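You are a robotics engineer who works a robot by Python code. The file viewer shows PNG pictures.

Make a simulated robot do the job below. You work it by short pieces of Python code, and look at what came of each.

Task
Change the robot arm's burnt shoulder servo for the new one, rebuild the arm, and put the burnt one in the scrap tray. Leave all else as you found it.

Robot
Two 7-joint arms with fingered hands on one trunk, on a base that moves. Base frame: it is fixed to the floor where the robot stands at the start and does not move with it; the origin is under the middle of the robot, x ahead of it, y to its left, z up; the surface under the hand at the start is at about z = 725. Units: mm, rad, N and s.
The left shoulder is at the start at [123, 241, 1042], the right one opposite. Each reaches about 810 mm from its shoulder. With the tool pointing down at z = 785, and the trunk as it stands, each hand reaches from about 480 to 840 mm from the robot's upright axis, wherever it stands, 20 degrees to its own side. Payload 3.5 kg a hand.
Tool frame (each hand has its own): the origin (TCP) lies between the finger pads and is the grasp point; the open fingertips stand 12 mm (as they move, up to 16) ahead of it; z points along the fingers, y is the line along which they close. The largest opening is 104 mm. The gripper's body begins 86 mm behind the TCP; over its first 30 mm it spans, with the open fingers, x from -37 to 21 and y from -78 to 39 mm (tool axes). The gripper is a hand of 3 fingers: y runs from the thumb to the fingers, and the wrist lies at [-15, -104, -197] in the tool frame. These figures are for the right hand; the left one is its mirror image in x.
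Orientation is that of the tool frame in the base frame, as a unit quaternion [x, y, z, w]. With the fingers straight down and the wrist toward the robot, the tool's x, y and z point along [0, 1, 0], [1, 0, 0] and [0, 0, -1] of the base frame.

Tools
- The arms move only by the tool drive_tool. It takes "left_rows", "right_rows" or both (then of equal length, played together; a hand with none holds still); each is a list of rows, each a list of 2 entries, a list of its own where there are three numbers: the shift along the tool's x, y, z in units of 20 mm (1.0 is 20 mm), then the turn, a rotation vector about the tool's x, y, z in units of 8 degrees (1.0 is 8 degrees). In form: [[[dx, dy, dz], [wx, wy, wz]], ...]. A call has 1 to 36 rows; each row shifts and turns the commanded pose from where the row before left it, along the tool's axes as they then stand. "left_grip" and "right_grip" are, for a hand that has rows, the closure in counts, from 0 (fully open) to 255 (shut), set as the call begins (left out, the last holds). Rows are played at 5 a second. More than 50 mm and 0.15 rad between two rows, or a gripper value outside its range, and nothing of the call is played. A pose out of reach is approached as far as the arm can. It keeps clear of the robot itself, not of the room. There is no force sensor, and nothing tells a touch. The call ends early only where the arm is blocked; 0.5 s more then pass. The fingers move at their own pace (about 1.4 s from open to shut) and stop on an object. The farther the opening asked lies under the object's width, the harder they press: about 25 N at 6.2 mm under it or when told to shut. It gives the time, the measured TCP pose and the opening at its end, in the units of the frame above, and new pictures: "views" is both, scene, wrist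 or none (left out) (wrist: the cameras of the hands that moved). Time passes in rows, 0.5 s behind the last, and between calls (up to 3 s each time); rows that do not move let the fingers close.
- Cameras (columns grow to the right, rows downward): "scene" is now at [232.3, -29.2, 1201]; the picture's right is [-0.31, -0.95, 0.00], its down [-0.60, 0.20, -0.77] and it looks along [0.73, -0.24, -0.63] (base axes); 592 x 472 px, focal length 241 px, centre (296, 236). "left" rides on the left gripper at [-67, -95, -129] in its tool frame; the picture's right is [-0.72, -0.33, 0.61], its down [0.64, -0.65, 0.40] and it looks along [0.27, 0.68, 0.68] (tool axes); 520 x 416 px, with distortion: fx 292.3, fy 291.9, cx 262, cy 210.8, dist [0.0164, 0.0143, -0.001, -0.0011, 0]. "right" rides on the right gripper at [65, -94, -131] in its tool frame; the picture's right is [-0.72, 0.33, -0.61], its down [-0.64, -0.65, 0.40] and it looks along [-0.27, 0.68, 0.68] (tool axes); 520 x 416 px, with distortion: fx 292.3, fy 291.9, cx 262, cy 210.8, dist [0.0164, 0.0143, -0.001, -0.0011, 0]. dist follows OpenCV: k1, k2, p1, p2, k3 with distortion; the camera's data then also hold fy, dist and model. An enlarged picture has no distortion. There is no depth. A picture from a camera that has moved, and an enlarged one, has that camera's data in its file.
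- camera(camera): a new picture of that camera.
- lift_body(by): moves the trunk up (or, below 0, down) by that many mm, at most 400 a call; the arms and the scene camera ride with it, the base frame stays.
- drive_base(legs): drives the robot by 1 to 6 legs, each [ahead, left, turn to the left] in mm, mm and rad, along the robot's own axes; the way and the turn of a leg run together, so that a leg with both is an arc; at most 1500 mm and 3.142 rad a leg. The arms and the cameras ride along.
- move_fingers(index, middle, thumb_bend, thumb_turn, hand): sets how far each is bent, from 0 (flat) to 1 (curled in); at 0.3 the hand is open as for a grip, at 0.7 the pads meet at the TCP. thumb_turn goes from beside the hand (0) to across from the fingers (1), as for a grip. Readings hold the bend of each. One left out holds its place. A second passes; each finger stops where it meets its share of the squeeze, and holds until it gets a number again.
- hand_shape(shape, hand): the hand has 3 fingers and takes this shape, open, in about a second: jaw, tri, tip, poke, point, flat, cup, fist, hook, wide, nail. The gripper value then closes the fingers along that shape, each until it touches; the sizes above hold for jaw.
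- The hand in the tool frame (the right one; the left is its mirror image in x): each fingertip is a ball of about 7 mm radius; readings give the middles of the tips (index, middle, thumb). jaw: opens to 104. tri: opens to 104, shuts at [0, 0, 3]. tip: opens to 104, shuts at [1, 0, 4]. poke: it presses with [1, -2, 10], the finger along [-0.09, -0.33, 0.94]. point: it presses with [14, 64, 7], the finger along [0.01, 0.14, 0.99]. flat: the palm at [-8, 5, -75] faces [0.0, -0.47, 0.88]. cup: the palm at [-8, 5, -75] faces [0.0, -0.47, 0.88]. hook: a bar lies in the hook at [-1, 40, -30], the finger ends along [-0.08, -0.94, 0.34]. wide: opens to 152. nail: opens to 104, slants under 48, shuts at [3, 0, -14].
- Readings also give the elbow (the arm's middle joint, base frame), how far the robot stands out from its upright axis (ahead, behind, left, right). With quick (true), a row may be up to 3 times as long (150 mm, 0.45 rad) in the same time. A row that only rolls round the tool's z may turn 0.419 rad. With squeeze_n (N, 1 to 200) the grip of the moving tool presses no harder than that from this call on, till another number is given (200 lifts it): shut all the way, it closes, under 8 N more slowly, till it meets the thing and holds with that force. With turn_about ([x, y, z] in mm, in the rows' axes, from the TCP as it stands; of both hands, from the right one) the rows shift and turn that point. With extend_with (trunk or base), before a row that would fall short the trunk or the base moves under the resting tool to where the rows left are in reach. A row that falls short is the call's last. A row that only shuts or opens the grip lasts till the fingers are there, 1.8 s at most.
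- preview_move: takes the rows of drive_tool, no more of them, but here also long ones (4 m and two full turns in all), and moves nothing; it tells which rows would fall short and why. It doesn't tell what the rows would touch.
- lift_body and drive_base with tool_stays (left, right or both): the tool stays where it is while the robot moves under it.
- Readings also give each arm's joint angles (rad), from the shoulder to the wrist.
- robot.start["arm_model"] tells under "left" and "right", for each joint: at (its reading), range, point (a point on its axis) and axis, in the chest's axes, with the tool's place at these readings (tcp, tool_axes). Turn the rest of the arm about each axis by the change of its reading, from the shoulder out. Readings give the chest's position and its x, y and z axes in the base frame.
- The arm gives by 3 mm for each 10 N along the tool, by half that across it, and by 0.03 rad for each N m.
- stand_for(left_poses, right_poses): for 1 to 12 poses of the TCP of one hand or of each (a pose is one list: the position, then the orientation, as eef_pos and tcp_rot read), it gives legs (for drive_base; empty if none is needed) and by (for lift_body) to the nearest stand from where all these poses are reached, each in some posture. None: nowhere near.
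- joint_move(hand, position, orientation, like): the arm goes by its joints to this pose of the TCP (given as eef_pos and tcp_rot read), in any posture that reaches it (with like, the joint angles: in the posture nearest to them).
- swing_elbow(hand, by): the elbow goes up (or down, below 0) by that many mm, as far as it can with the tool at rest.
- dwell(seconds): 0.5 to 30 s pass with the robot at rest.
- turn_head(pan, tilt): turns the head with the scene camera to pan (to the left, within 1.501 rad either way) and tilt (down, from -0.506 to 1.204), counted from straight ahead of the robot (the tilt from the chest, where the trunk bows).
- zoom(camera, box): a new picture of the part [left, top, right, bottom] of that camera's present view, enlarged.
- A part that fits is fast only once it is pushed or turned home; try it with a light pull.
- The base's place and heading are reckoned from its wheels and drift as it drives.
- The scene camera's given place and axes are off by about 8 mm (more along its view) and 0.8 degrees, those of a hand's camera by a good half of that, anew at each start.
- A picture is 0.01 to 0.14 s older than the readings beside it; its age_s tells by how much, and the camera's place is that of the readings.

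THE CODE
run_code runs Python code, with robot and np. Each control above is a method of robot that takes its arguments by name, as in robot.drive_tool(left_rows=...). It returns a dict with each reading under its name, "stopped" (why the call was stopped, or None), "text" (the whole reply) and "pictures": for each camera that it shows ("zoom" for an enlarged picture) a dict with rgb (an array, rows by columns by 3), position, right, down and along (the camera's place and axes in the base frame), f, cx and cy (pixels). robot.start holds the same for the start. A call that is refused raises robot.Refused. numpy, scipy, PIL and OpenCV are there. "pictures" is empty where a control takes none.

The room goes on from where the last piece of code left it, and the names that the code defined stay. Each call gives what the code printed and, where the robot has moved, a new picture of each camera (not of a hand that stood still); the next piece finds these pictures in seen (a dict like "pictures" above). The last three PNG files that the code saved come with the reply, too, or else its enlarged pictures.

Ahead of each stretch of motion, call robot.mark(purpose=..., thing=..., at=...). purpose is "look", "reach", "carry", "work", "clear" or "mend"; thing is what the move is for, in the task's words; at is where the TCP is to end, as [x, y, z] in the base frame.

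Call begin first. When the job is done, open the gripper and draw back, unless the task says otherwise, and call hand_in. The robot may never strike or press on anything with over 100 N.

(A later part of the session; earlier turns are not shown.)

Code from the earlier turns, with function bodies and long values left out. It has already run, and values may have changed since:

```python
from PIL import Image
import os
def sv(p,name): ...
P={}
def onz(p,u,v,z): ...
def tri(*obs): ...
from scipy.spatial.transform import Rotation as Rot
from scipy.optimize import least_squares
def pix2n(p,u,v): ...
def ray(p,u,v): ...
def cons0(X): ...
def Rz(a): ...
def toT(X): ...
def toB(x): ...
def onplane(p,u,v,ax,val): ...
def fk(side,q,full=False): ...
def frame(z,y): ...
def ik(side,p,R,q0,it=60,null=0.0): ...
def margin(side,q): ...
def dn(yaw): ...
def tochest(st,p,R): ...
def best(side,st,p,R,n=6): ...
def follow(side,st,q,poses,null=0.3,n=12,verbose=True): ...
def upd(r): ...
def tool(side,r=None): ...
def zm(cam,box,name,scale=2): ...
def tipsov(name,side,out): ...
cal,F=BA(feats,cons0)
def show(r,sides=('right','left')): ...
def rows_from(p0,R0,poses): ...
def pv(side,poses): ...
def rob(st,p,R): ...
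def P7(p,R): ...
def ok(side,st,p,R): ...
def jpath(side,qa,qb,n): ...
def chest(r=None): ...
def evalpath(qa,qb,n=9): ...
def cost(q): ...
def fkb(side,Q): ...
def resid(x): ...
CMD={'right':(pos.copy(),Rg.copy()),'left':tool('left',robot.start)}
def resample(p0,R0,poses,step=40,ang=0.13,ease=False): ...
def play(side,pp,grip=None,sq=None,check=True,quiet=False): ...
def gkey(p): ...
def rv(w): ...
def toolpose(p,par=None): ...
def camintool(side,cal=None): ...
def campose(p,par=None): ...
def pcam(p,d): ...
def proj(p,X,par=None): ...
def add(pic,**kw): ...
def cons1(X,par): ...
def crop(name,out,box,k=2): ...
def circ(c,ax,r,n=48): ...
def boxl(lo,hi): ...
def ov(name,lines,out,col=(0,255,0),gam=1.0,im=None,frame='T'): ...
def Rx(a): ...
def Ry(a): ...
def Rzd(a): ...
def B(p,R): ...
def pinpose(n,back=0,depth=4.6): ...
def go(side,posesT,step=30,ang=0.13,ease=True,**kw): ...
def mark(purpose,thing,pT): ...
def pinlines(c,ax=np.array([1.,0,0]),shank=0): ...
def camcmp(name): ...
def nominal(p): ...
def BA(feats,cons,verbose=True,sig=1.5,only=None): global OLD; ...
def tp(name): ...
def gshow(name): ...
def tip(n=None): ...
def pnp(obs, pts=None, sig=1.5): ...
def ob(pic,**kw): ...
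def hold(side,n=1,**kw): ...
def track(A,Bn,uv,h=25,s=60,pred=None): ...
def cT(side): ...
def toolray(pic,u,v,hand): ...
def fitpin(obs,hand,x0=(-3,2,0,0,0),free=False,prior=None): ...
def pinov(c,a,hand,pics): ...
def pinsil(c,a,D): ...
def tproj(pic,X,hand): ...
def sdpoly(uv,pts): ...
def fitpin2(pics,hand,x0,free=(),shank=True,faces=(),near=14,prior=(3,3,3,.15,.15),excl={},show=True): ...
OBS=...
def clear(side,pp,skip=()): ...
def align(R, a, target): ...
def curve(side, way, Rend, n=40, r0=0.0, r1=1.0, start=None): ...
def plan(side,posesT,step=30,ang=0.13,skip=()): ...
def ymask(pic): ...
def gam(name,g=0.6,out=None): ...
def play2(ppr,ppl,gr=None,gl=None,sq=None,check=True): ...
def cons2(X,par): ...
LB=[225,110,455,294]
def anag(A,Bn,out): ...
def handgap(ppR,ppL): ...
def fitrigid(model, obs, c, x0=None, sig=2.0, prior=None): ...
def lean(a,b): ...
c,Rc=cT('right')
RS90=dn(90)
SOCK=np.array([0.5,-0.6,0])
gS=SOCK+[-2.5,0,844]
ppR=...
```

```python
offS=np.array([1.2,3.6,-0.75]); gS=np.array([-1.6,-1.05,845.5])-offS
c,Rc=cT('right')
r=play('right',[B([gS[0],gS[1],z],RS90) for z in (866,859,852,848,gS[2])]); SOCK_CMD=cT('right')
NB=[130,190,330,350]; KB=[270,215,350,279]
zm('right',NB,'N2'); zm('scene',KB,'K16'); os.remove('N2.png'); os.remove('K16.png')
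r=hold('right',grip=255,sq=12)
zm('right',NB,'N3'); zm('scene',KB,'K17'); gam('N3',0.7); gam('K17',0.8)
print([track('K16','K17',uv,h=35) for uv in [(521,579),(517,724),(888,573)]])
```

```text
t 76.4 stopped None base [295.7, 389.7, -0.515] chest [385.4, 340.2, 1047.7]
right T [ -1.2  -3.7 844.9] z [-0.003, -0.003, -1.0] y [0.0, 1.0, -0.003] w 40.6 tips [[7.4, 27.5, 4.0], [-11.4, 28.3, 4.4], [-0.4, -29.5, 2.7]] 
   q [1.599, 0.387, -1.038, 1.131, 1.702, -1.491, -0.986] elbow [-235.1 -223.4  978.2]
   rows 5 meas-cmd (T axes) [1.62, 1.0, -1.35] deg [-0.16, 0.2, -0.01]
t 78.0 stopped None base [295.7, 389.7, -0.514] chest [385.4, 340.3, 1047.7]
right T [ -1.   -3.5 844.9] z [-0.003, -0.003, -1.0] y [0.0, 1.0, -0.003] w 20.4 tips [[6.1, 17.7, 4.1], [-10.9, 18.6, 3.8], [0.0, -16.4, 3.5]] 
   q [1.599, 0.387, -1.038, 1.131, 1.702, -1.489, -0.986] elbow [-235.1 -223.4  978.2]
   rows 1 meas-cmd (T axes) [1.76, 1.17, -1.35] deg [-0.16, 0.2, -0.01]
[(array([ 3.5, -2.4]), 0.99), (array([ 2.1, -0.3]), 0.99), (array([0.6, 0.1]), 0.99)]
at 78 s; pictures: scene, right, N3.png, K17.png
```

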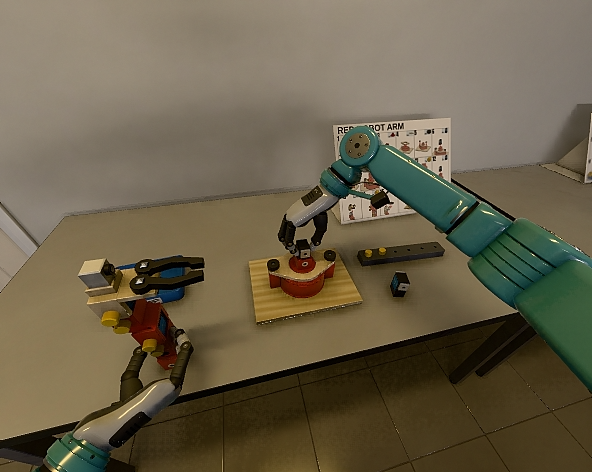

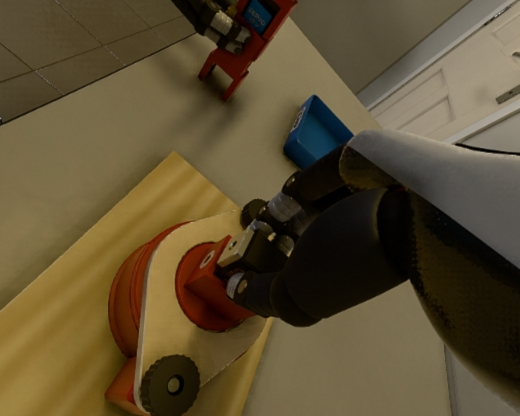

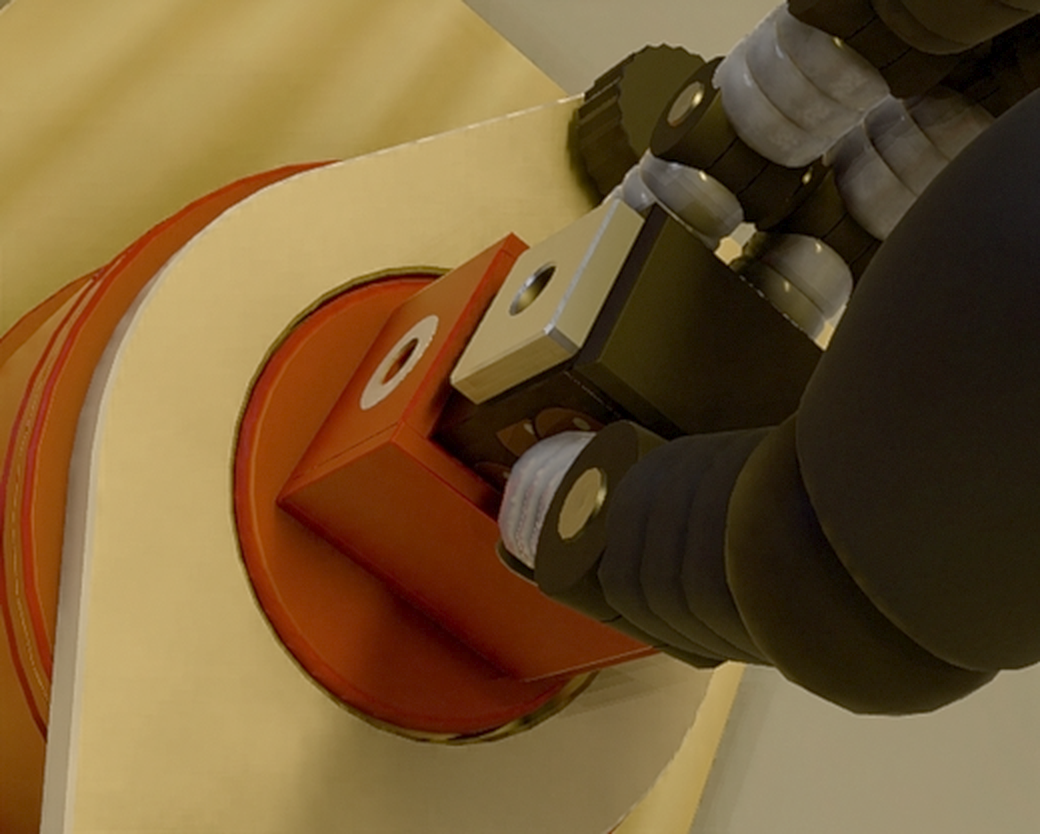

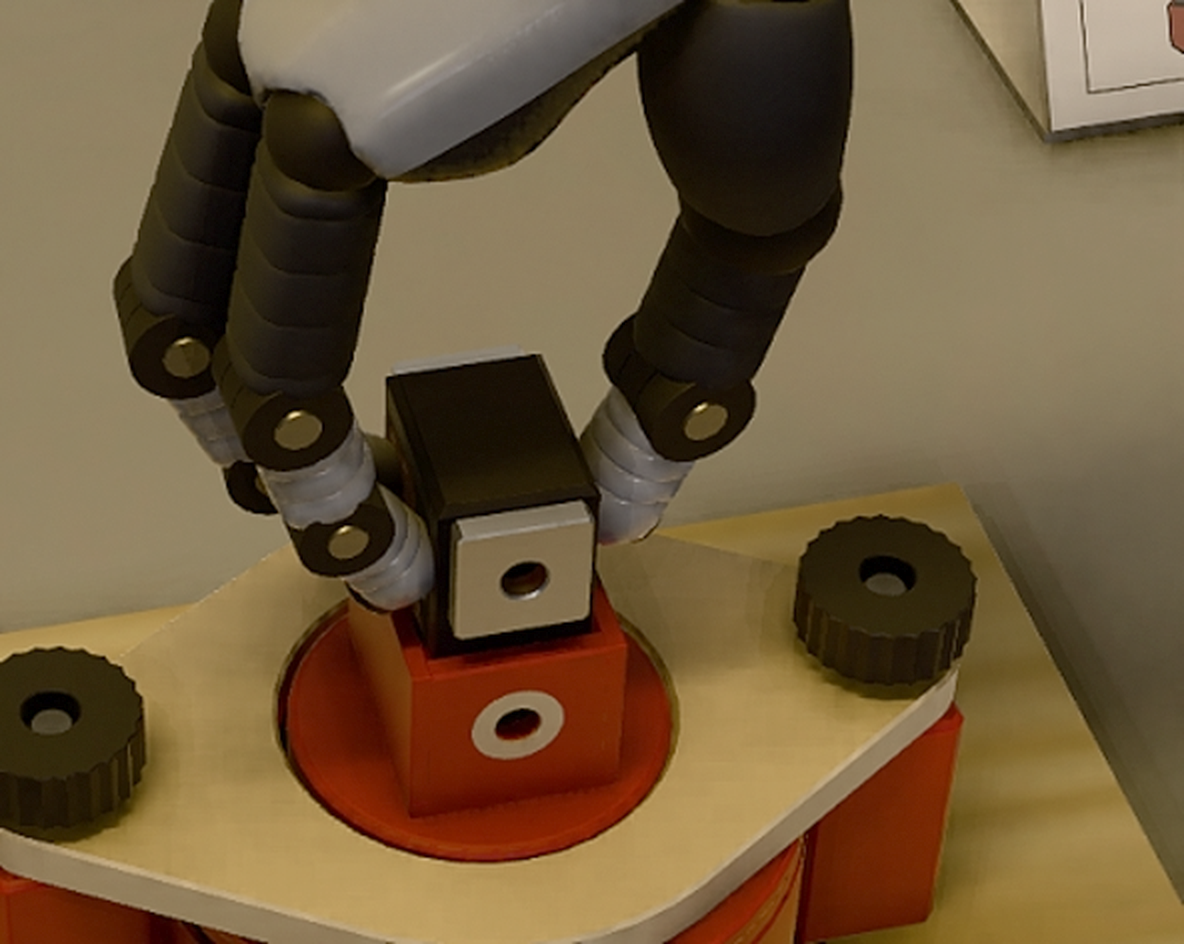

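```python
c,Rc=cT('right'); SET=np.array([-145,-108,769.0])
mark('carry','burnt shoulder servo',SET)
r=play('right',[B(c+[0,0,d],Rc) for d in (1.5,4,8,14,21,28,34,38)])
zm('right',NB,'N4'); zm('scene',KB,'K18'); gam('N4',0.7); gam('K18',0.8)
zm('left',LB,'L15'); os.remove('L15.png'); print([track('L14','L15',uv,h=45) for uv in [(323,624),(469,654),(634,765),(605,377)]])
```

```text
t 80.0 stopped None base [295.7, 389.7, -0.515] chest [385.4, 340.2, 1047.7]
right T [ -1.   -2.8 883.7] z [-0.003, -0.003, -1.0] y [0.0, 1.0, -0.003] w 20.2 tips [[6.1, 17.7, 4.1], [-10.9, 18.6, 3.8], [0.0, -16.4, 3.5]] 
   q [1.665, 0.374, -1.012, 1.114, 1.717, -1.55, -0.951] elbow [-228.5 -221.3  999.1]
   rows 8 meas-cmd (T axes) [1.78, 1.84, -0.55] deg [-0.16, 0.2, -0.01]
[(array([-0.8, -0. ]), 0.95), (array([-1.1,  0.3]), 0.98), (array([-0.1, -0.1]), 1.0), (array([-0.5,  0. ]), 0.99)]
at 80 s; pictures: scene, right, N4.png, K18.png
```

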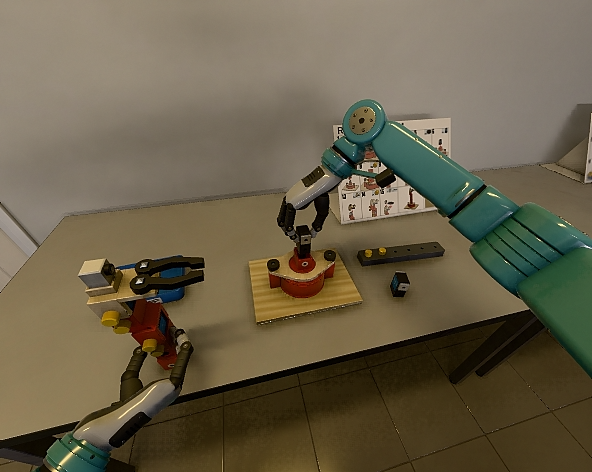

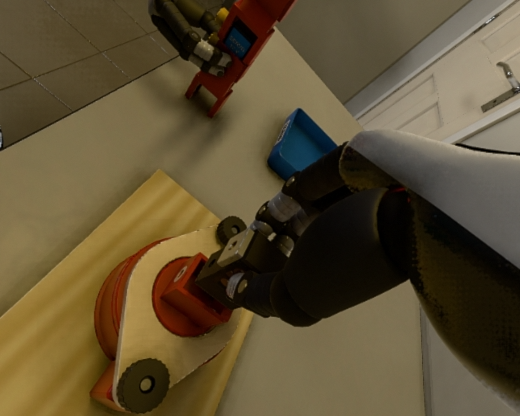

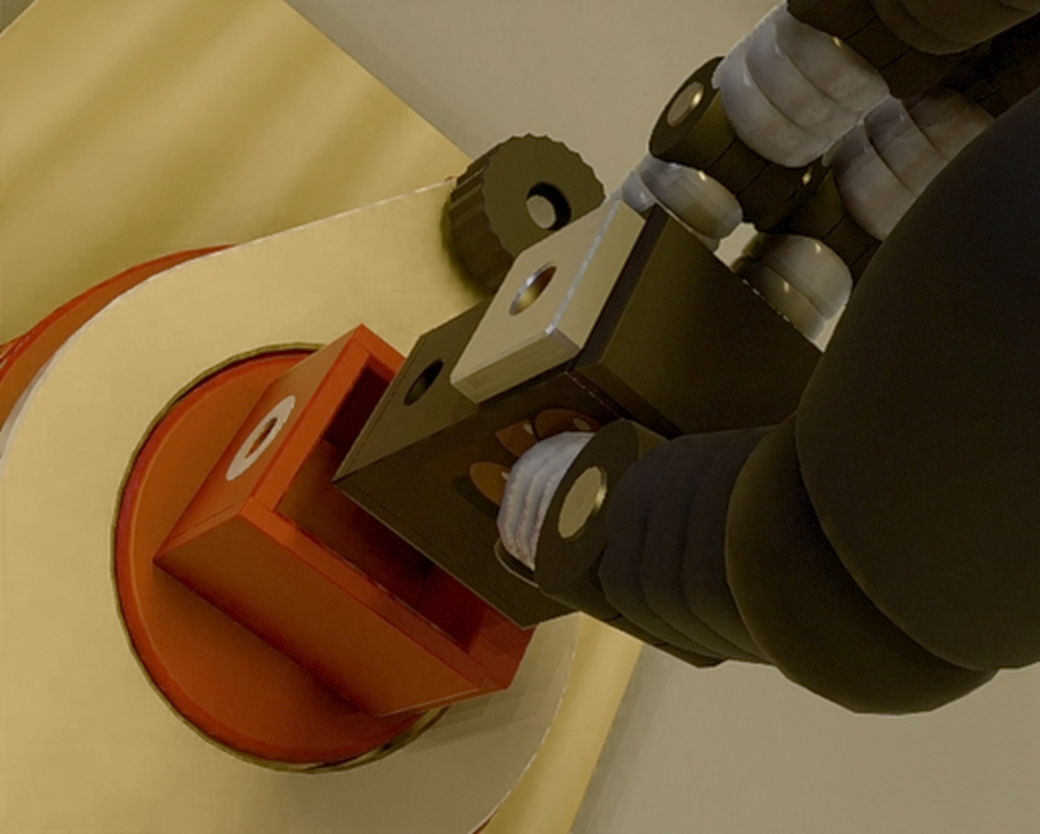

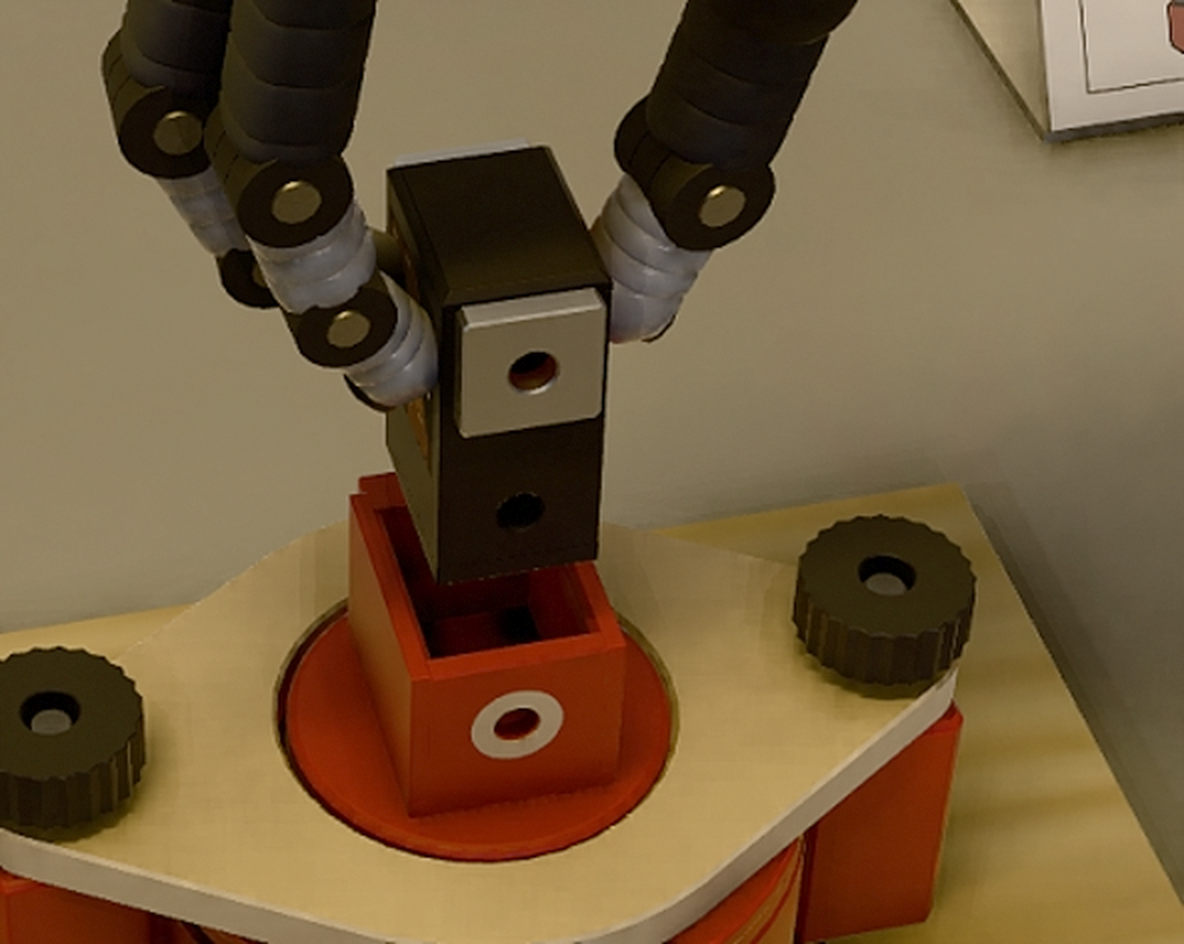

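```python
pnp(ob('K18',knobL=(51,712),knobR=(887,575),boardBR=(961,485),gBL=(1089,92)))
P['Nf2']=dict(seen['right'],cam='right',r=P['N4']['r'],im=Image.fromarray(seen['right']['rgb']),scale=1)
pnp(ob('N4',knobL=(549,206))+ob('Nf2',knobR=(147.5,384),boardFL=(160,168.5)),sig=1.2); print('cmd',cT('right')[0])
SV0={}
for k,o in dict(tFL=[('K18',444,305),('N4',657,202)],tFR=[('K18',612,281),('N4',570,368)],horn=[('K18',533,371),('N4',533,289)],low=[('K18',520,510),('N4',424,381)],bFL=[('K18',439,583),('N4',420,336)],bFR=[('K18',598,558),('N4',333,483)],skFLt=[('K18',413,680),('N4',361,323)],skFRt=[('K18',626,646),('N4',241,513)],inFR=[('K18',597,632),('N4',274,511)],inFL=[('K18',431,658),('N4',367,362)]).items():
    X,res=tri(*o); SV0[k]=toT(X); print(k,toT(X).round(2).tolist(),res)
print('inBR',onplane('N4',468,656,2,827.7),'inBL',onplane('K18',381,508,2,827.7))
c,Rc=cT('right'); tz=tp('N4')[0][2]-SV0['bFL'][2]; print('bottom below tcp',tz)
SET=np.array([-145,-108,726.5+tz+0.6])
pp=plan('right',curve('right',[[-45,-25,884],[-115,-85,835],SET+[0,0,22],SET+[0,0,6]],Rc),step=28)+[B(SET+[0,0,z],Rc) for z in (3,1,0)]
r=play('right',pp)
zm('right',NB,'N5',scale=1); gam('N5',0.7); print([track('N4','N4',(533,289))])
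```

```text
pnp res [0.2, 0.4, 2.4, 1.4]
K18 tool [-375.3, 108.73, 1198.06] z [0.73, -0.177, -0.66] y [-0.641, 0.156, -0.751] corr [0.12, 0.16, 0.06] [0.02, -0.01, -0.0]
pnp res [0.2, 0.3, 0.9]
N4 tool [-0.9, -2.14, 884.21] z [-0.003, -0.002, -1.0] y [-0.001, 1.0, -0.002] corr [0.12, 0.51, 0.33] [0.0, -0.0, 0.01]
cmd [ -2.8  -4.6 884.2]
tFL [-13.8, 10.49, 893.01] [0.1, 0.1]
tFR [-13.83, -13.16, 892.63] [0.4, 0.4]
horn [-17.84, -1.27, 882.32] [0.2, 0.2]
low [-14.66, -1.31, 853.51] [0.2, 0.2]
bFL [-14.87, 10.43, 841.92] [0.1, 0.1]
bFR [-14.75, -13.27, 841.74] [0.1, 0.1]
skFLt [-19.2, 15.13, 827.51] [0.1, 0.1]
skFRt [-19.13, -16.89, 827.33] [0.1, 0.1]
inFR [-15.33, -13.79, 826.94] [0.2, 0.2]
inFL [-15.22, 11.31, 827.02] [0.3, 0.3]
inBR [ 17.4 -14.7 827.7] inBL [ 17.1  11.3 827.7]
bottom below tcp 42.291157948306704
rows 11
clear {'tower': (8, 0, 0), 'base': (38, 5, 0), 'board': (44, 10, 0), 'table': (26, 10, 0)}
t 83.0 stopped None base [295.7, 389.8, -0.515] chest [386.6, 340.4, 1048.0]
right T [-142.9 -107.4  769.6] z [-0.003, -0.003, -1.0] y [0.0, 1.0, -0.003] w 19.3 tips [[6.1, 17.7, 4.1], [-10.9, 18.6, 3.8], [1.1, -15.8, 3.1]] 
   q [1.213, 0.963, -0.967, 1.826, 1.761, -1.318, -0.962] elbow [-368.2 -356.6  939.1]
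   rows 14 meas-cmd (T axes) [2.07, 0.59, 0.21] deg [-0.16, 0.2, -0.01]
[(array([ 0., -0.]), 1.0)]
at 83 s; pictures: scene, right, N5.png
```

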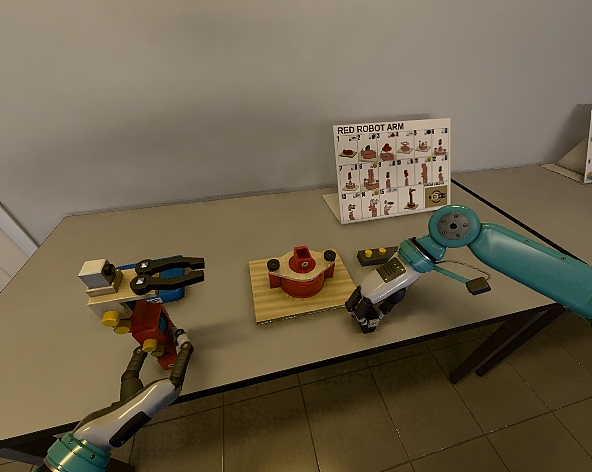

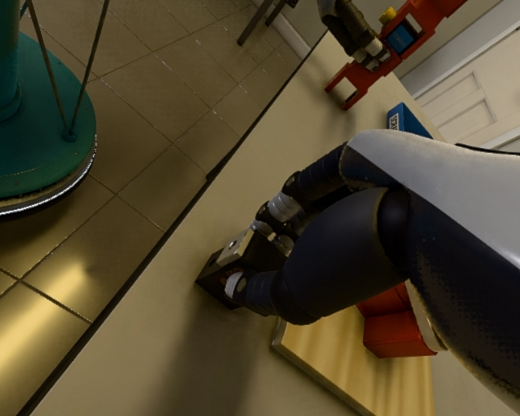

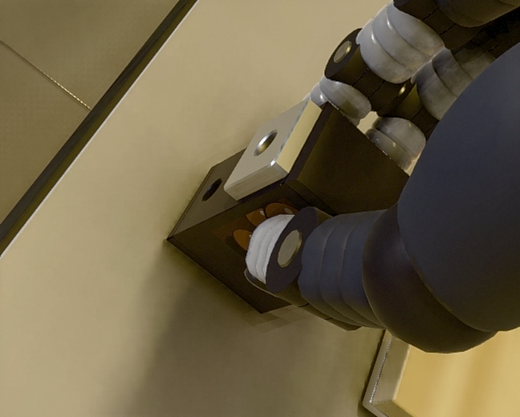

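```python
q={k:toT(F[k]) for k in ('svFRb','svFLb','svBLt','svBRt','svHole')}; print(q)
fw=((q['svBLt']+q['svBRt'])-(q['svFLb']+q['svFRb']))[:2]; lf=((q['svBLt']+q['svFLb'])-(q['svBRt']+q['svFRb']))[:2]
yaw=np.degrees((np.arctan2(fw[1],fw[0])+np.arctan2(-lf[0],lf[1]))/2); cen=sum(q[k] for k in ('svFRb','svFLb','svBLt','svBRt'))/4; print(yaw,cen,np.linalg.norm(fw)/2,np.linalg.norm(lf)/2)
RN=dn(90+yaw); gN=np.r_[cen[:2],726.5+42.3]+Rzd(yaw)@[-2.6,-0.6,0]; offN=np.array([1.7,1.8,0])
c,Rc=cT('right')
pp=[CMD['right']]*3+plan('right',curve('right',[c+[0,0,24],[-125,-140,815],gN-offN+[-5,8,38],gN-offN+[0,0,26]],RN,r0=0.15,r1=0.9),step=22)
mark('reach','new servo',gN)
r=play('right',pp,grip=152)
zm('right',[130,190,330,350],'N6'); zm('scene',[345,245,430,340],'K19'); gam('N6',0.7); gam('K19',0.7)
```

```text
{'svFRb': array([ -94.9, -223.7,  726.2]), 'svFLb': array([ -88.2, -200.6,  726.2]), 'svBLt': array([ -57.7, -210. ,  777.2]), 'svBRt': array([ -65. , -232.2,  778. ]), 'svHole': array([ -95.5, -210.7,  767.3])}
-16.79810661005504 [ -76.4 -216.6  751.9] 31.485630026722944 23.714117201666006
rows 10
clear {'base': (49, 4, 3), 'board': (45, 0, 0), 'servo': (-7, 9, 0), 'table': (28, 0, 0)}
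t 87.1 stopped None base [295.7, 389.7, -0.515] chest [386.6, 340.3, 1048.0]
right T [ -78.6 -218.3  793. ] z [-0.0, 0.004, -1.0] y [0.284, 0.959, 0.004] w 40.0 tips [[6.3, 27.8, 3.5], [-10.8, 27.7, 4.0], [0.0, -29.0, 4.0]] 
   q [1.274, 1.004, -0.866, 1.471, 1.803, -1.388, -1.044] elbow [-368.7 -363.2  956.5]
   rows 13 meas-cmd (T axes) [2.21, -0.07, -1.8] deg [0.23, 0.02, 0.31]
at 87 s; pictures: scene, right, N6.png, K19.png
```

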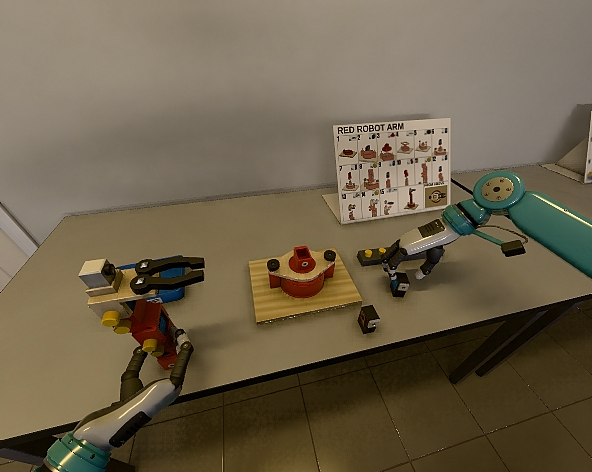

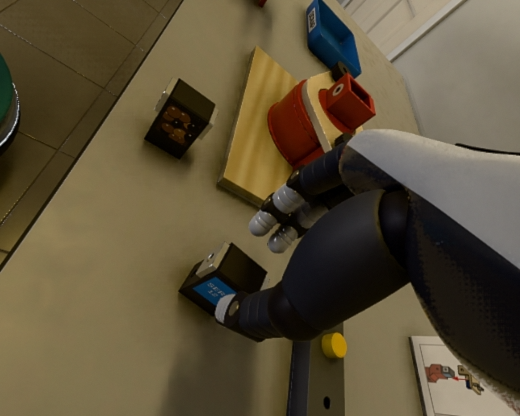

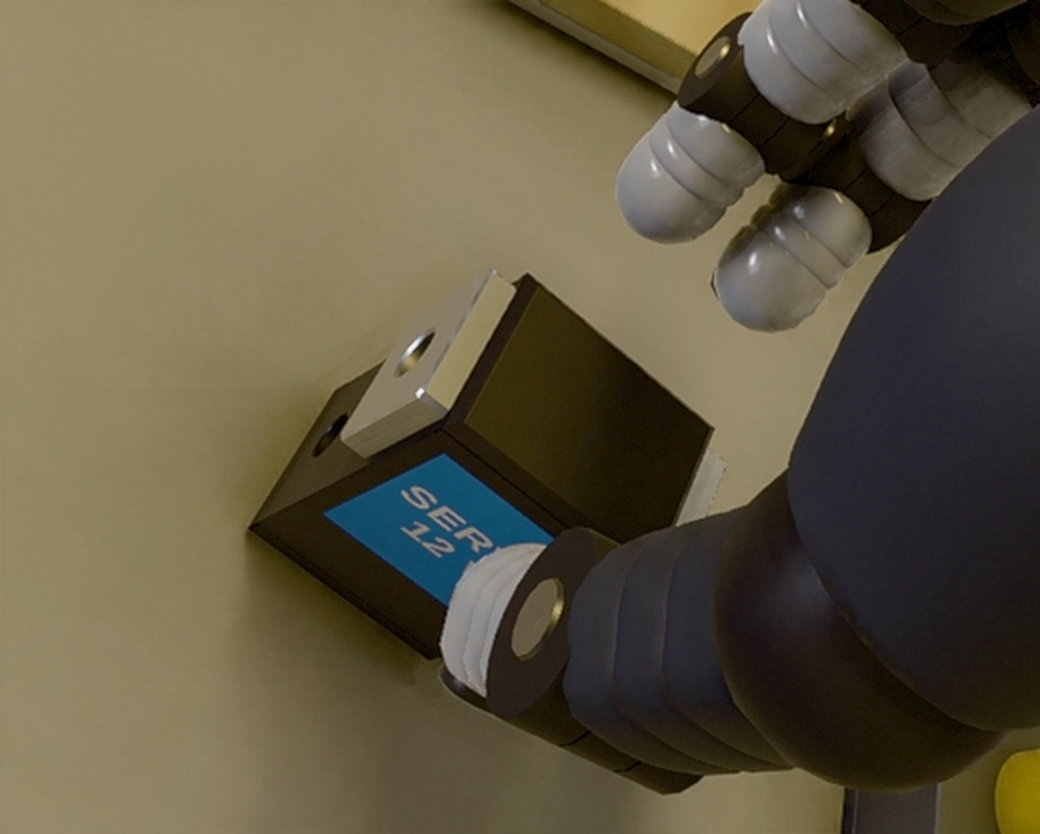

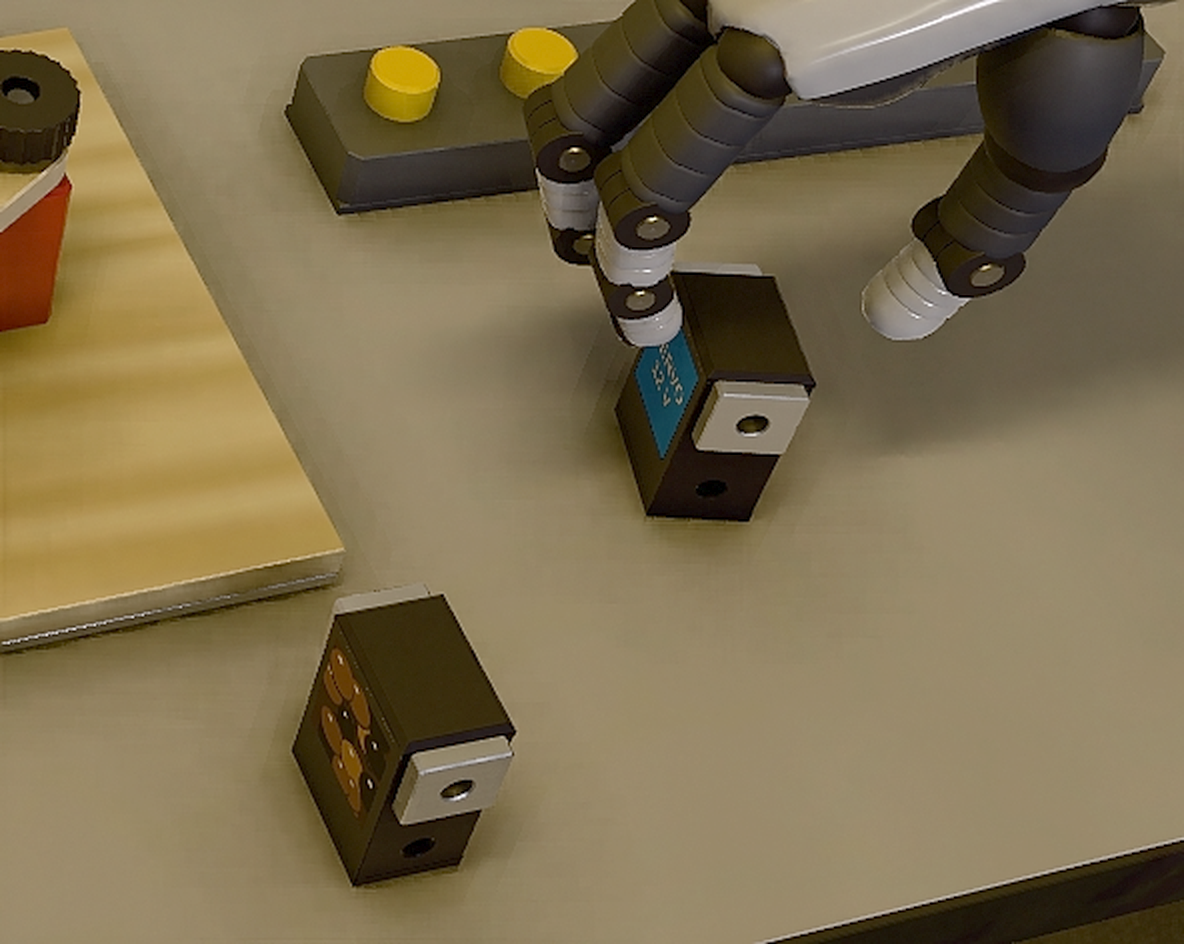

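```python
a_,b_=15.85,11.85
SVM={k:np.array(v,float) for k,v in dict(bFL=(-a_,b_,0),bFR=(-a_,-b_,0),bBR=(a_,-b_,0),bBL=(a_,b_,0),tFL=(-a_,b_,51),tFR=(-a_,-b_,51),tBL=(a_,b_,51),tBR=(a_,-b_,51),horn=(-19.9,0,40.5),low=(-a_,0,11.7)).items()}
R0S=dn(90).T   # servo axes in the tool frame when gripped squarely
def fitsv(obs,hand,x0=(-2.6,0.7,42.3,0,0,0),prior=(5,5,5,.1,.1,.1)):
    x0=np.array(x0,float)
    def X(x,k): return rv(x[3:])@R0S@SVM[k]+x[:3]
    def f(x): return np.r_[np.concatenate([(tproj(p,X(x,k),hand)-[u,v])/1.5 for p,k,u,v in obs]),(x-x0)/prior]
    s=least_squares(f,x0,x_scale=[1,1,1,.01,.01,.01],loss='soft_l1'); sd=np.sqrt(np.diag(np.linalg.pinv(s.jac.T@s.jac)))
    print('foot in tool',s.x[:3].round(2).tolist(),'deg',np.degrees(s.x[3:]).round(2).tolist(),'sd',sd[:3].round(2).tolist(),np.degrees(sd[3:]).round(2).tolist(),'res',[round(float(np.linalg.norm(tproj(p,X(s.x,k),hand)-[u,v])),1) for p,k,u,v in obs])
    return s.x
xb=fitsv(ob('N4',tFL=(657,202),tFR=(570,368),horn=(533,289),low=(424,381),bFL=(420,336),bFR=(333,483),bBR=(527,628)),'N4')
xb2=fitsv(ob('N4',tFL=(657,202),tFR=(570,368),horn=(533,289),low=(424,381),bFL=(420,336),bFR=(333,483),bBR=(527,628))+ob('K18',tFL=(444,305),tFR=(612,281),horn=(533,371),low=(520,510),bFL=(439,583),bFR=(598,558),bBL=(387,445),tBL=(387,170),tBR=(549,147)),'N4')
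xn=fitsv(ob('N6',tFL=(527,273),tFR=(441,429),tBL=(714,429),bFR=(248,528),horn=(415,353),low=(331,436),bBR=(432,659)),'N6',x0=(-2.6,0.7,67,0,0,0),prior=(5,5,1.5,.005,.005,.1))
c,Rc=cT('right'); d=Rc@(xn[:3]-[-2.6,0.9,42.3]); print('move',d)
if abs(xn[5])<0.03 and np.abs(d[:2]).max()<4:
    r=play('right',[B(c+[d[0],d[1],d[2]*t],Rc) for t in (0.15,0.42,0.7,0.9,1)])
    r=hold('right',grip=255,sq=12)
    zm('right',NB,'N7'); gam('N7',0.7)
```

```text
foot in tool [-1.76, 0.24, 41.58] deg [-0.5, 0.62, 0.01] sd [0.27, 0.41, 0.78] [0.32, 0.25, 0.39] res [1.2, 2.1, 1.7, 1.6, 1.3, 0.2, 1.4]
foot in tool [-2.09, 0.91, 42.78] deg [0.04, 1.06, -0.25] sd [0.12, 0.1, 0.12] [0.14, 0.18, 0.23] res [0.5, 6.4, 1.4, 2.3, 0.5, 1.1, 2.6, 2.3, 1.1, 2.4, 1.4, 1.5, 0.2, 1.7, 0.6, 0.3]
foot in tool [-2.25, 0.55, 67.23] deg [-0.05, -0.17, 0.06] sd [0.24, 0.31, 0.59] [0.2, 0.19, 0.33] res [0.7, 0.2, 1.3, 0.6, 0.4, 1.1, 2.4]
move [ -0.4  -0.2 -24.9]
t 88.4 stopped None base [295.7, 389.7, -0.515] chest [386.6, 340.3, 1048.0]
right T [ -78.9 -217.6  767.2] z [-0.002, -0.0, -1.0] y [0.29, 0.957, -0.001] w 40.0 tips [[6.3, 27.8, 3.5], [-10.8, 27.7, 4.0], [0.0, -29.0, 4.0]] 
   q [1.223, 0.993, -0.873, 1.456, 1.787, -1.344, -1.08] elbow [-372.8 -364.7  947.6]
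   rows 5 meas-cmd (T axes) [2.32, 0.89, -2.67] deg [-0.01, 0.11, -0.05]
t 89.7 stopped None base [295.7, 389.7, -0.515] chest [386.6, 340.3, 1047.9]
right T [ -79.1 -217.8  767.3] z [-0.002, -0.002, -1.0] y [0.29, 0.957, -0.003] w 18.0 tips [[5.8, 16.3, 4.3], [-11.3, 17.4, 3.7], [-0.1, -16.3, 2.1]] 
   q [1.223, 0.995, -0.873, 1.457, 1.787, -1.344, -1.079] elbow [-372.8 -364.7  947.6]
   rows 1 meas-cmd (T axes) [2.18, 0.72, -2.57] deg [-0.12, 0.11, -0.05]
at 90 s; pictures: scene, right, N7.png
```

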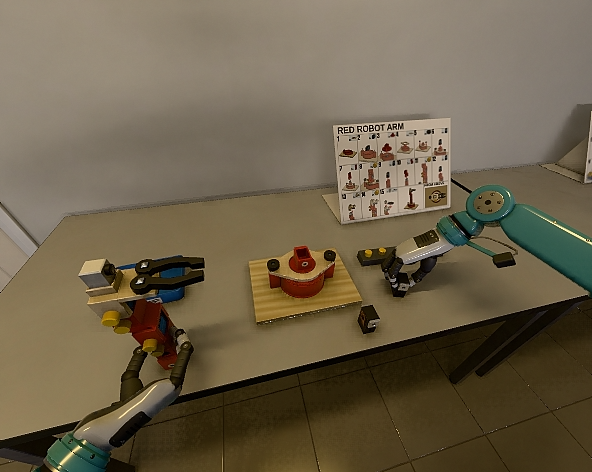

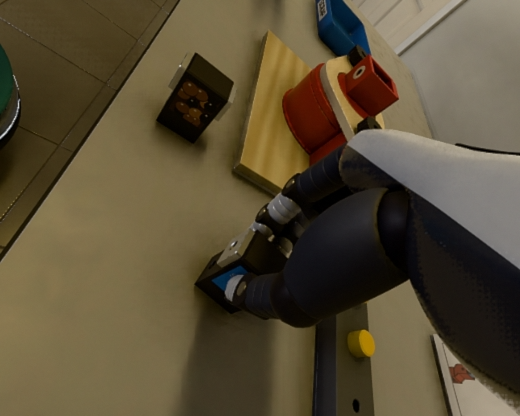

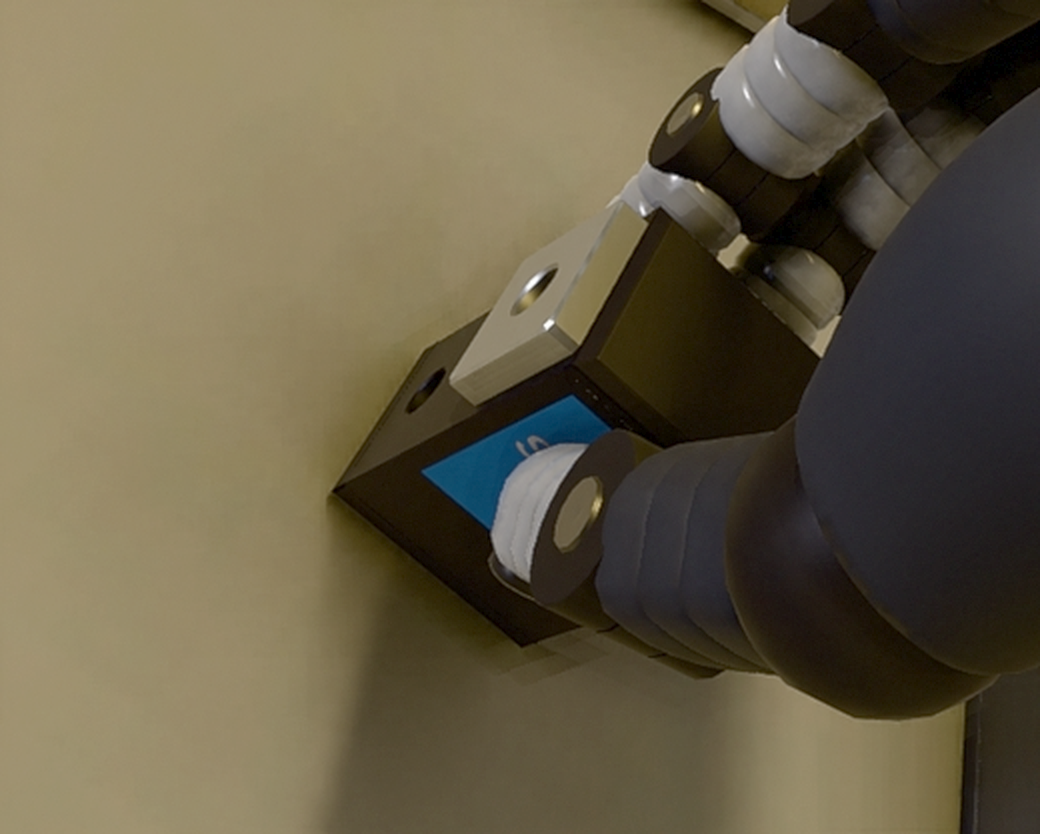

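```python
xn=fitsv(ob('N7',tFL=(659,207),tFR=(572,362),horn=(535,291),low=(426,391),bFL=(425,349),bFR=(333,491),bBR=(522,647)),'N7',prior=(1,1,0.7,.05,.05,.1))
def svpose(x,foot,yaw=0,off=np.zeros(3)):
    R=Rzd(yaw)@(rv(x[3:])@R0S).T; return np.array(foot)-R@x[:3]-off,R
FOOT=np.array([1.0,-1.2,827.3]); offS=np.array([1.7,2.8,-0.2])
tgt,Rt=svpose(xn,FOOT+[0,0,8],0,offS); print(tgt)
c,Rc=cT('right')
pp=plan('right',curve('right',[c+[0,0,25],[-55,-150,865],[-12,-45,892],tgt+[0,-2,9],tgt],Rt,r0=0.1,r1=0.9),step=26)
print('foot heights',[(round(toT(p)[1]),round(p[2]-42.5)) for p,R in pp])
mark('carry','new servo into the shoulder socket',tgt-[0,0,32])
r=play('right',pp)
zm('right',NB,'N8'); zm('scene',KB,'K20'); gam('N8',0.7); gam('K20',0.7)
```

```text
foot in tool [-3.01, -1.1, 42.37] deg [1.2, -0.16, 2.9] sd [0.21, 0.3, 0.52] [0.26, 0.18, 0.34] res [0.3, 1.0, 1.5, 1.6, 1.5, 0.5, 1.0]
[ -3.6  -3.9 877.9]
rows 14
clear {'tower': (2, 13, 0), 'base': (43, 13, 0), 'servo': (-18, 0, 0), 'table': (29, 0, 0)}
foot heights [(-218, 736), (-218, 753), (-210, 776), (-194, 794), (-176, 808), (-155, 820), (-134, 829), (-113, 837), (-91, 843), (-69, 848), (-46, 849), (-22, 848), (-6, 844), (-4, 835)]
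t 93.0 stopped None base [295.7, 389.7, -0.515] chest [386.8, 340.2, 1047.5]
right T [ -0.9  -2.5 876.5] z [0.001, 0.015, -1.0] y [-0.049, 0.999, 0.015] w 18.0 tips [[5.8, 16.3, 4.3], [-11.3, 17.4, 3.7], [-0.1, -16.3, 2.1]] 
   q [1.644, 0.36, -0.995, 1.089, 1.723, -1.564, -1.016] elbow [-227.9 -213.6  995. ]
   rows 14 meas-cmd (T axes) [2.71, 1.4, -1.39] deg [-0.37, -0.22, -0.1]
at 93 s; pictures: scene, right, N8.png, K20.png
```

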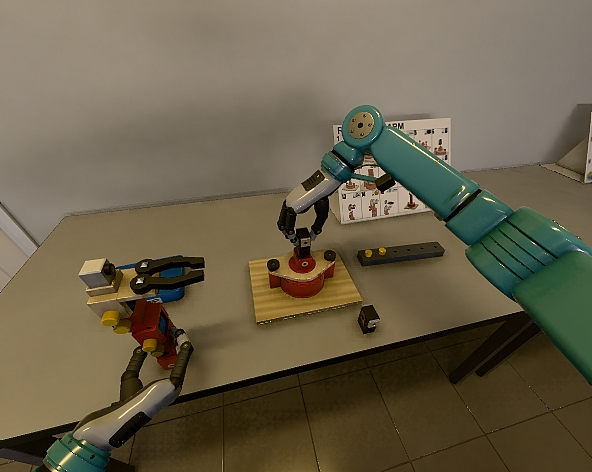

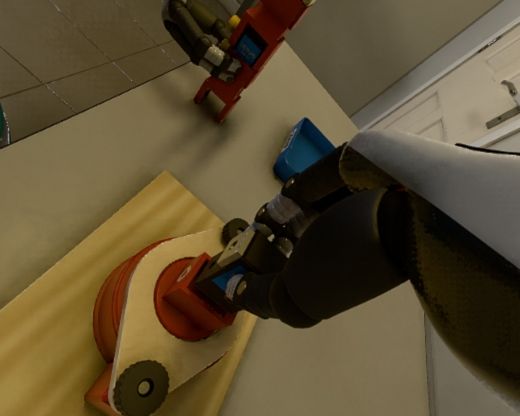

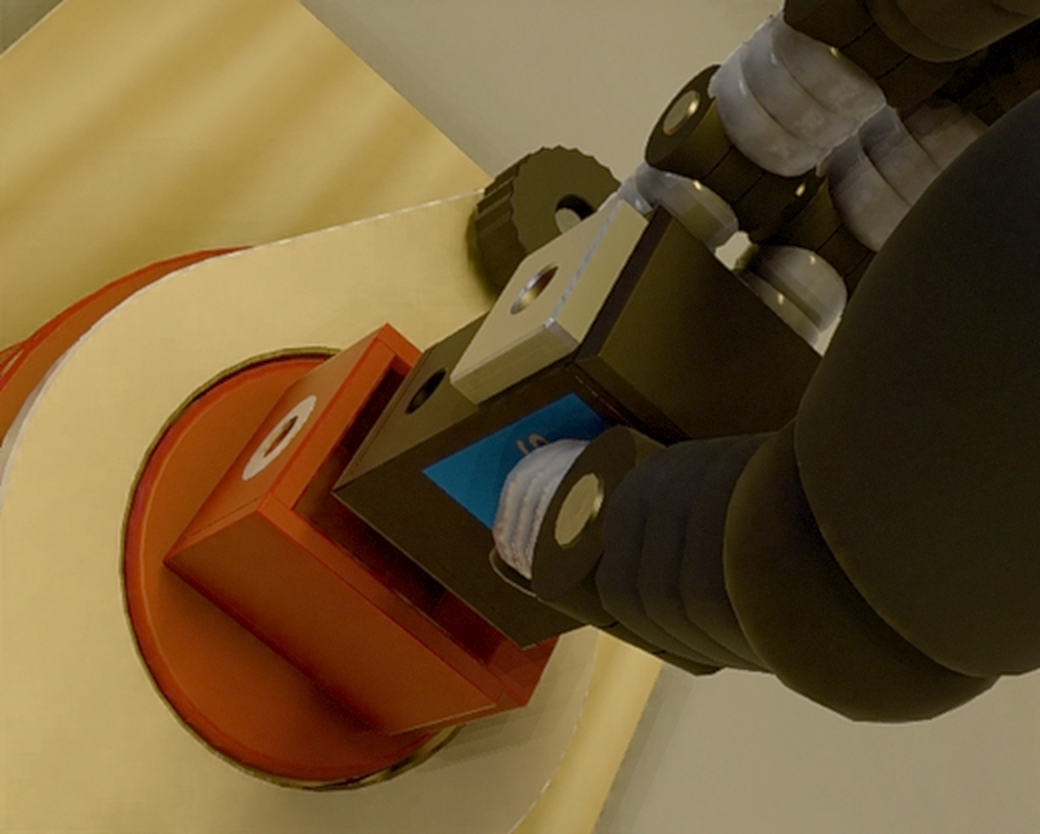

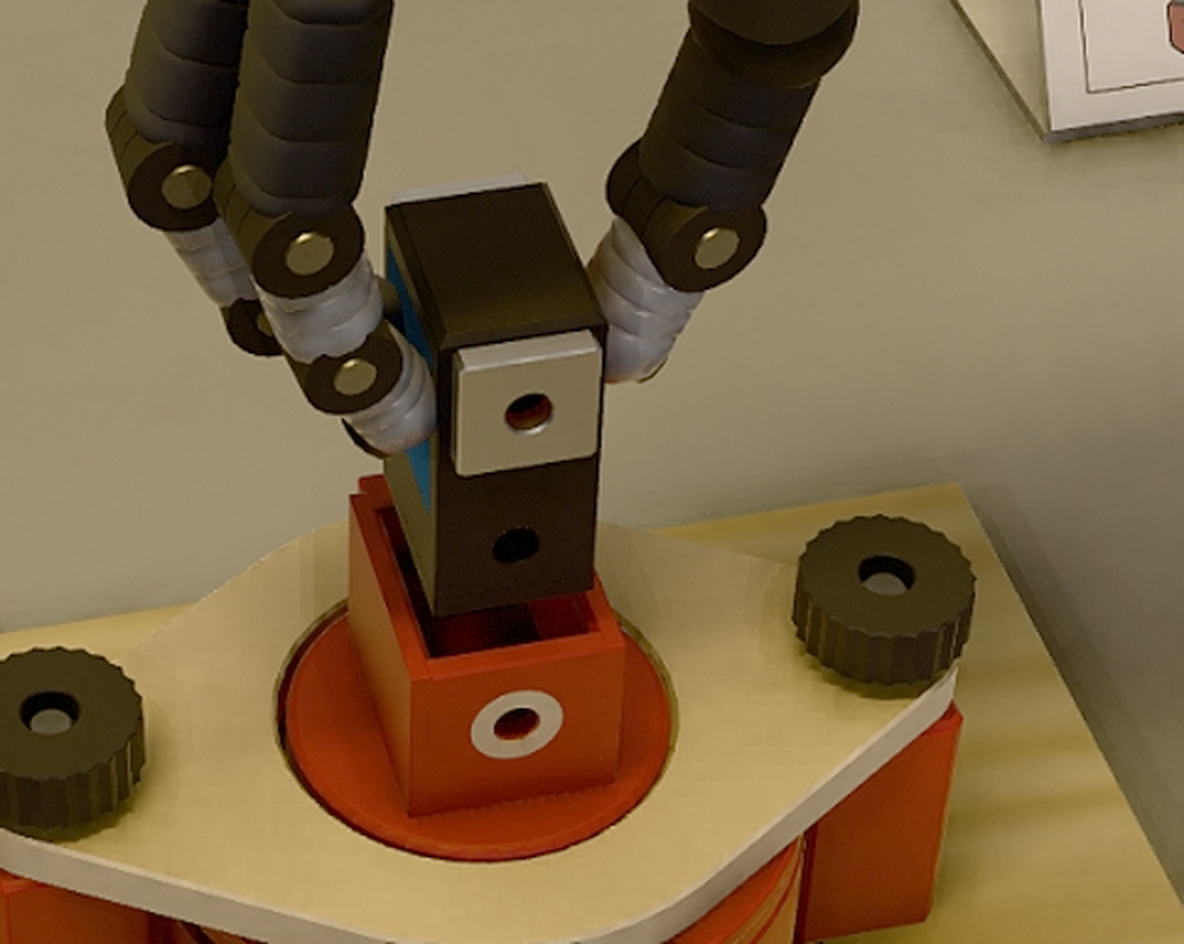

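```python
pnp(ob('K20',knobL=(51,712),knobR=(887,575),boardBR=(961,485),gBL=(1089,92)))
S=dict(F); S.update({k:toB(SV0[k]) for k in ('skFLt','skFRt','inFR','inFL')})
S['hole1']=tri(('K18',517,724),('N4',261,437))[0]; S['skFRb']=tri(('K18',616,782),('N4',155,562))[0]; S['skBRt']=toB(onplane('N4',481,692,2,827.4))
P['Nf3']=dict(seen['right'],cam='right',r=P['N8']['r'],im=Image.fromarray(seen['right']['rgb']),scale=1)
pnp(ob('N8',skFLt=(387,323),skFRt=(258,508),hole1=(280,437),skFRb=(164,563),inFR=(291,508),skBRt=(499,706))+ob('Nf3',knobR=(145,386.5),boardFL=(165.5,169)),pts=S,sig=1.2); print('cmd',cT('right')[0])
for k,o in dict(tFL=[('K20',440,349),('N8',661,205)],tFR=[('K20',607,324),('N8',573,361)],horn=[('K20',529,413),('N8',535,290)],low=[('K20',516,545),('N8',427,390)],bFL=[('K20',435,616),('N8',425,349)],bFR=[('K20',592,590),('N8',333,490)]).items():
    X,res=tri(*o); print(k,toT(X).round(2).tolist(),res)
xn=fitsv(ob('N8',tFL=(661,205),tFR=(573,361),horn=(535,290),low=(427,390),bFL=(425,349),bFR=(333,490),bBR=(523,648))+ob('K20',tFL=(440,349),tFR=(607,324),horn=(529,413),low=(516,545),bFL=(435,616),bFR=(592,590),bBL=(384,478),tBL=(385,208),tBR=(546,183)),'N8')
def svworld(x,hand):
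    t,R=tp(hand); Rw=R@rv(x[3:])@R0S; f=t+R@x[:3]; print('foot',f.round(2).tolist(),'rot deg',np.degrees(Rot.from_matrix(Rw).as_rotvec()).round(2).tolist()); return f,Rw
fN,RwN=svworld(xn,'N8'); fB,RwB=svworld(xb2,'N4')
print({k:toT(S[k]).round(2).tolist() for k in ('hole1','skFRb','skBRt','inFR','inFL','skFLt','skFRt')}, onplane('K18',350,495,2,827.4))
```

```text
pnp res [0.2, 0.4, 2.4, 1.4]
K20 tool [-375.29, 108.73, 1197.99] z [0.73, -0.177, -0.66] y [-0.641, 0.156, -0.751] corr [0.13, 0.16, 0.09] [0.02, -0.02, -0.0]
pnp res [1.1, 0.8, 1.4, 0.3, 2.4, 1.9, 1.1, 1.3]
N8 tool [-1.67, -0.84, 877.36] z [0.001, 0.017, -1.0] y [-0.049, 0.999, 0.017] corr [-0.35, 0.84, 0.3] [0.02, 0.02, -0.01]
cmd [ -3.6  -3.9 877.9]
tFL [-14.62, 11.17, 886.13] [0.0, 0.0]
tFR [-14.6, -12.4, 886.04] [0.1, 0.1]
horn [-18.44, -0.74, 875.39] [0.1, 0.1]
low [-14.52, -0.91, 846.7] [0.1, 0.1]
bFL [-14.56, 10.87, 835.13] [0.0, 0.0]
bFR [-14.48, -12.76, 835.12] [0.1, 0.1]
foot in tool [-2.98, -1.01, 42.31] deg [1.39, -0.02, 2.78] sd [0.11, 0.1, 0.12] [0.15, 0.16, 0.22] res [0.7, 1.7, 1.9, 1.3, 0.7, 0.5, 3.0, 1.1, 0.9, 1.1, 0.5, 0.8, 0.7, 6.4, 0.2, 1.2]
foot [1.37, -0.96, 835.05] rot deg [-0.39, -0.09, 0.03]
foot [1.06, -1.31, 841.43] rot deg [-0.14, 1.23, 0.32]
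{'hole1': [-19.37, -0.91, 814.6], 'skFRb': [-18.78, -16.99, 797.69], 'skBRt': [21.47, -17.49, 827.4], 'inFR': [-15.33, -13.79, 826.94], 'inFL': [-15.22, 11.31, 827.02], 'skFLt': [-19.2, 15.13, 827.51], 'skFRt': [-19.13, -16.89, 827.33]} [ 21.2  15.2 827.4]
at 93 s; pictures: none, as the robot has not moved
```

```python
c,Rc=cT('right'); c=c+[-0.35,-0.15,0]
r=play('right',[B(c+[0,0,-d],Rc) for d in (2,4.5,6.5,8.5,10.5,13)])
zm('right',NB,'N9'); os.remove('N9.png'); tr=[track('N8','N9',uv,h=35) for uv in [(535,290),(573,361),(470,390)]]; print(tr)
if max(np.abs(t[0]).max() for t in tr)<9:
    r=play('right',[B(c+[0,0,-d],Rc) for d in (17,22,27,30.5,32.5)])
zm('right',NB,'N10'); zm('scene',KB,'K21'); os.remove('N10.png'); gam('K21',0.7)
print([track('N8','N10',uv,h=35) for uv in [(535,290),(573,361),(470,390)]]); print('horn vs old',track('K17','K21',(524,578),h=30),'socket',track('K17','K21',(518,724),h=40))
```

```text
t 94.5 stopped None base [295.7, 389.7, -0.514] chest [386.9, 340.3, 1047.5]
right T [ -2.5  -2.5 863.1] z [-0.007, 0.019, -1.0] y [-0.049, 0.999, 0.019] w 18.5 tips [[5.8, 16.3, 4.3], [-11.3, 17.4, 3.7], [-0.1, -16.3, 2.1]] 
   q [1.618, 0.361, -0.997, 1.087, 1.716, -1.552, -1.028] elbow [-228.6 -216.6  985.4]
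   rows 6 meas-cmd (T axes) [1.49, 1.61, -1.79] deg [-0.11, 0.19, -0.1]
[(array([ 52. , -45.7]), 0.47), (array([-3. ,  0.8]), 0.99), (array([-0.1,  1.5]), 0.96)]
[(array([ 52. , -45.7]), 0.47), (array([-3. ,  0.8]), 0.99), (array([-0.1,  1.6]), 0.96)]
horn vs old (array([ 52.2, -28.6]), 0.47) socket (array([-0. ,  0.2]), 1.0)
at 95 s; pictures: scene, right, K21.png
```

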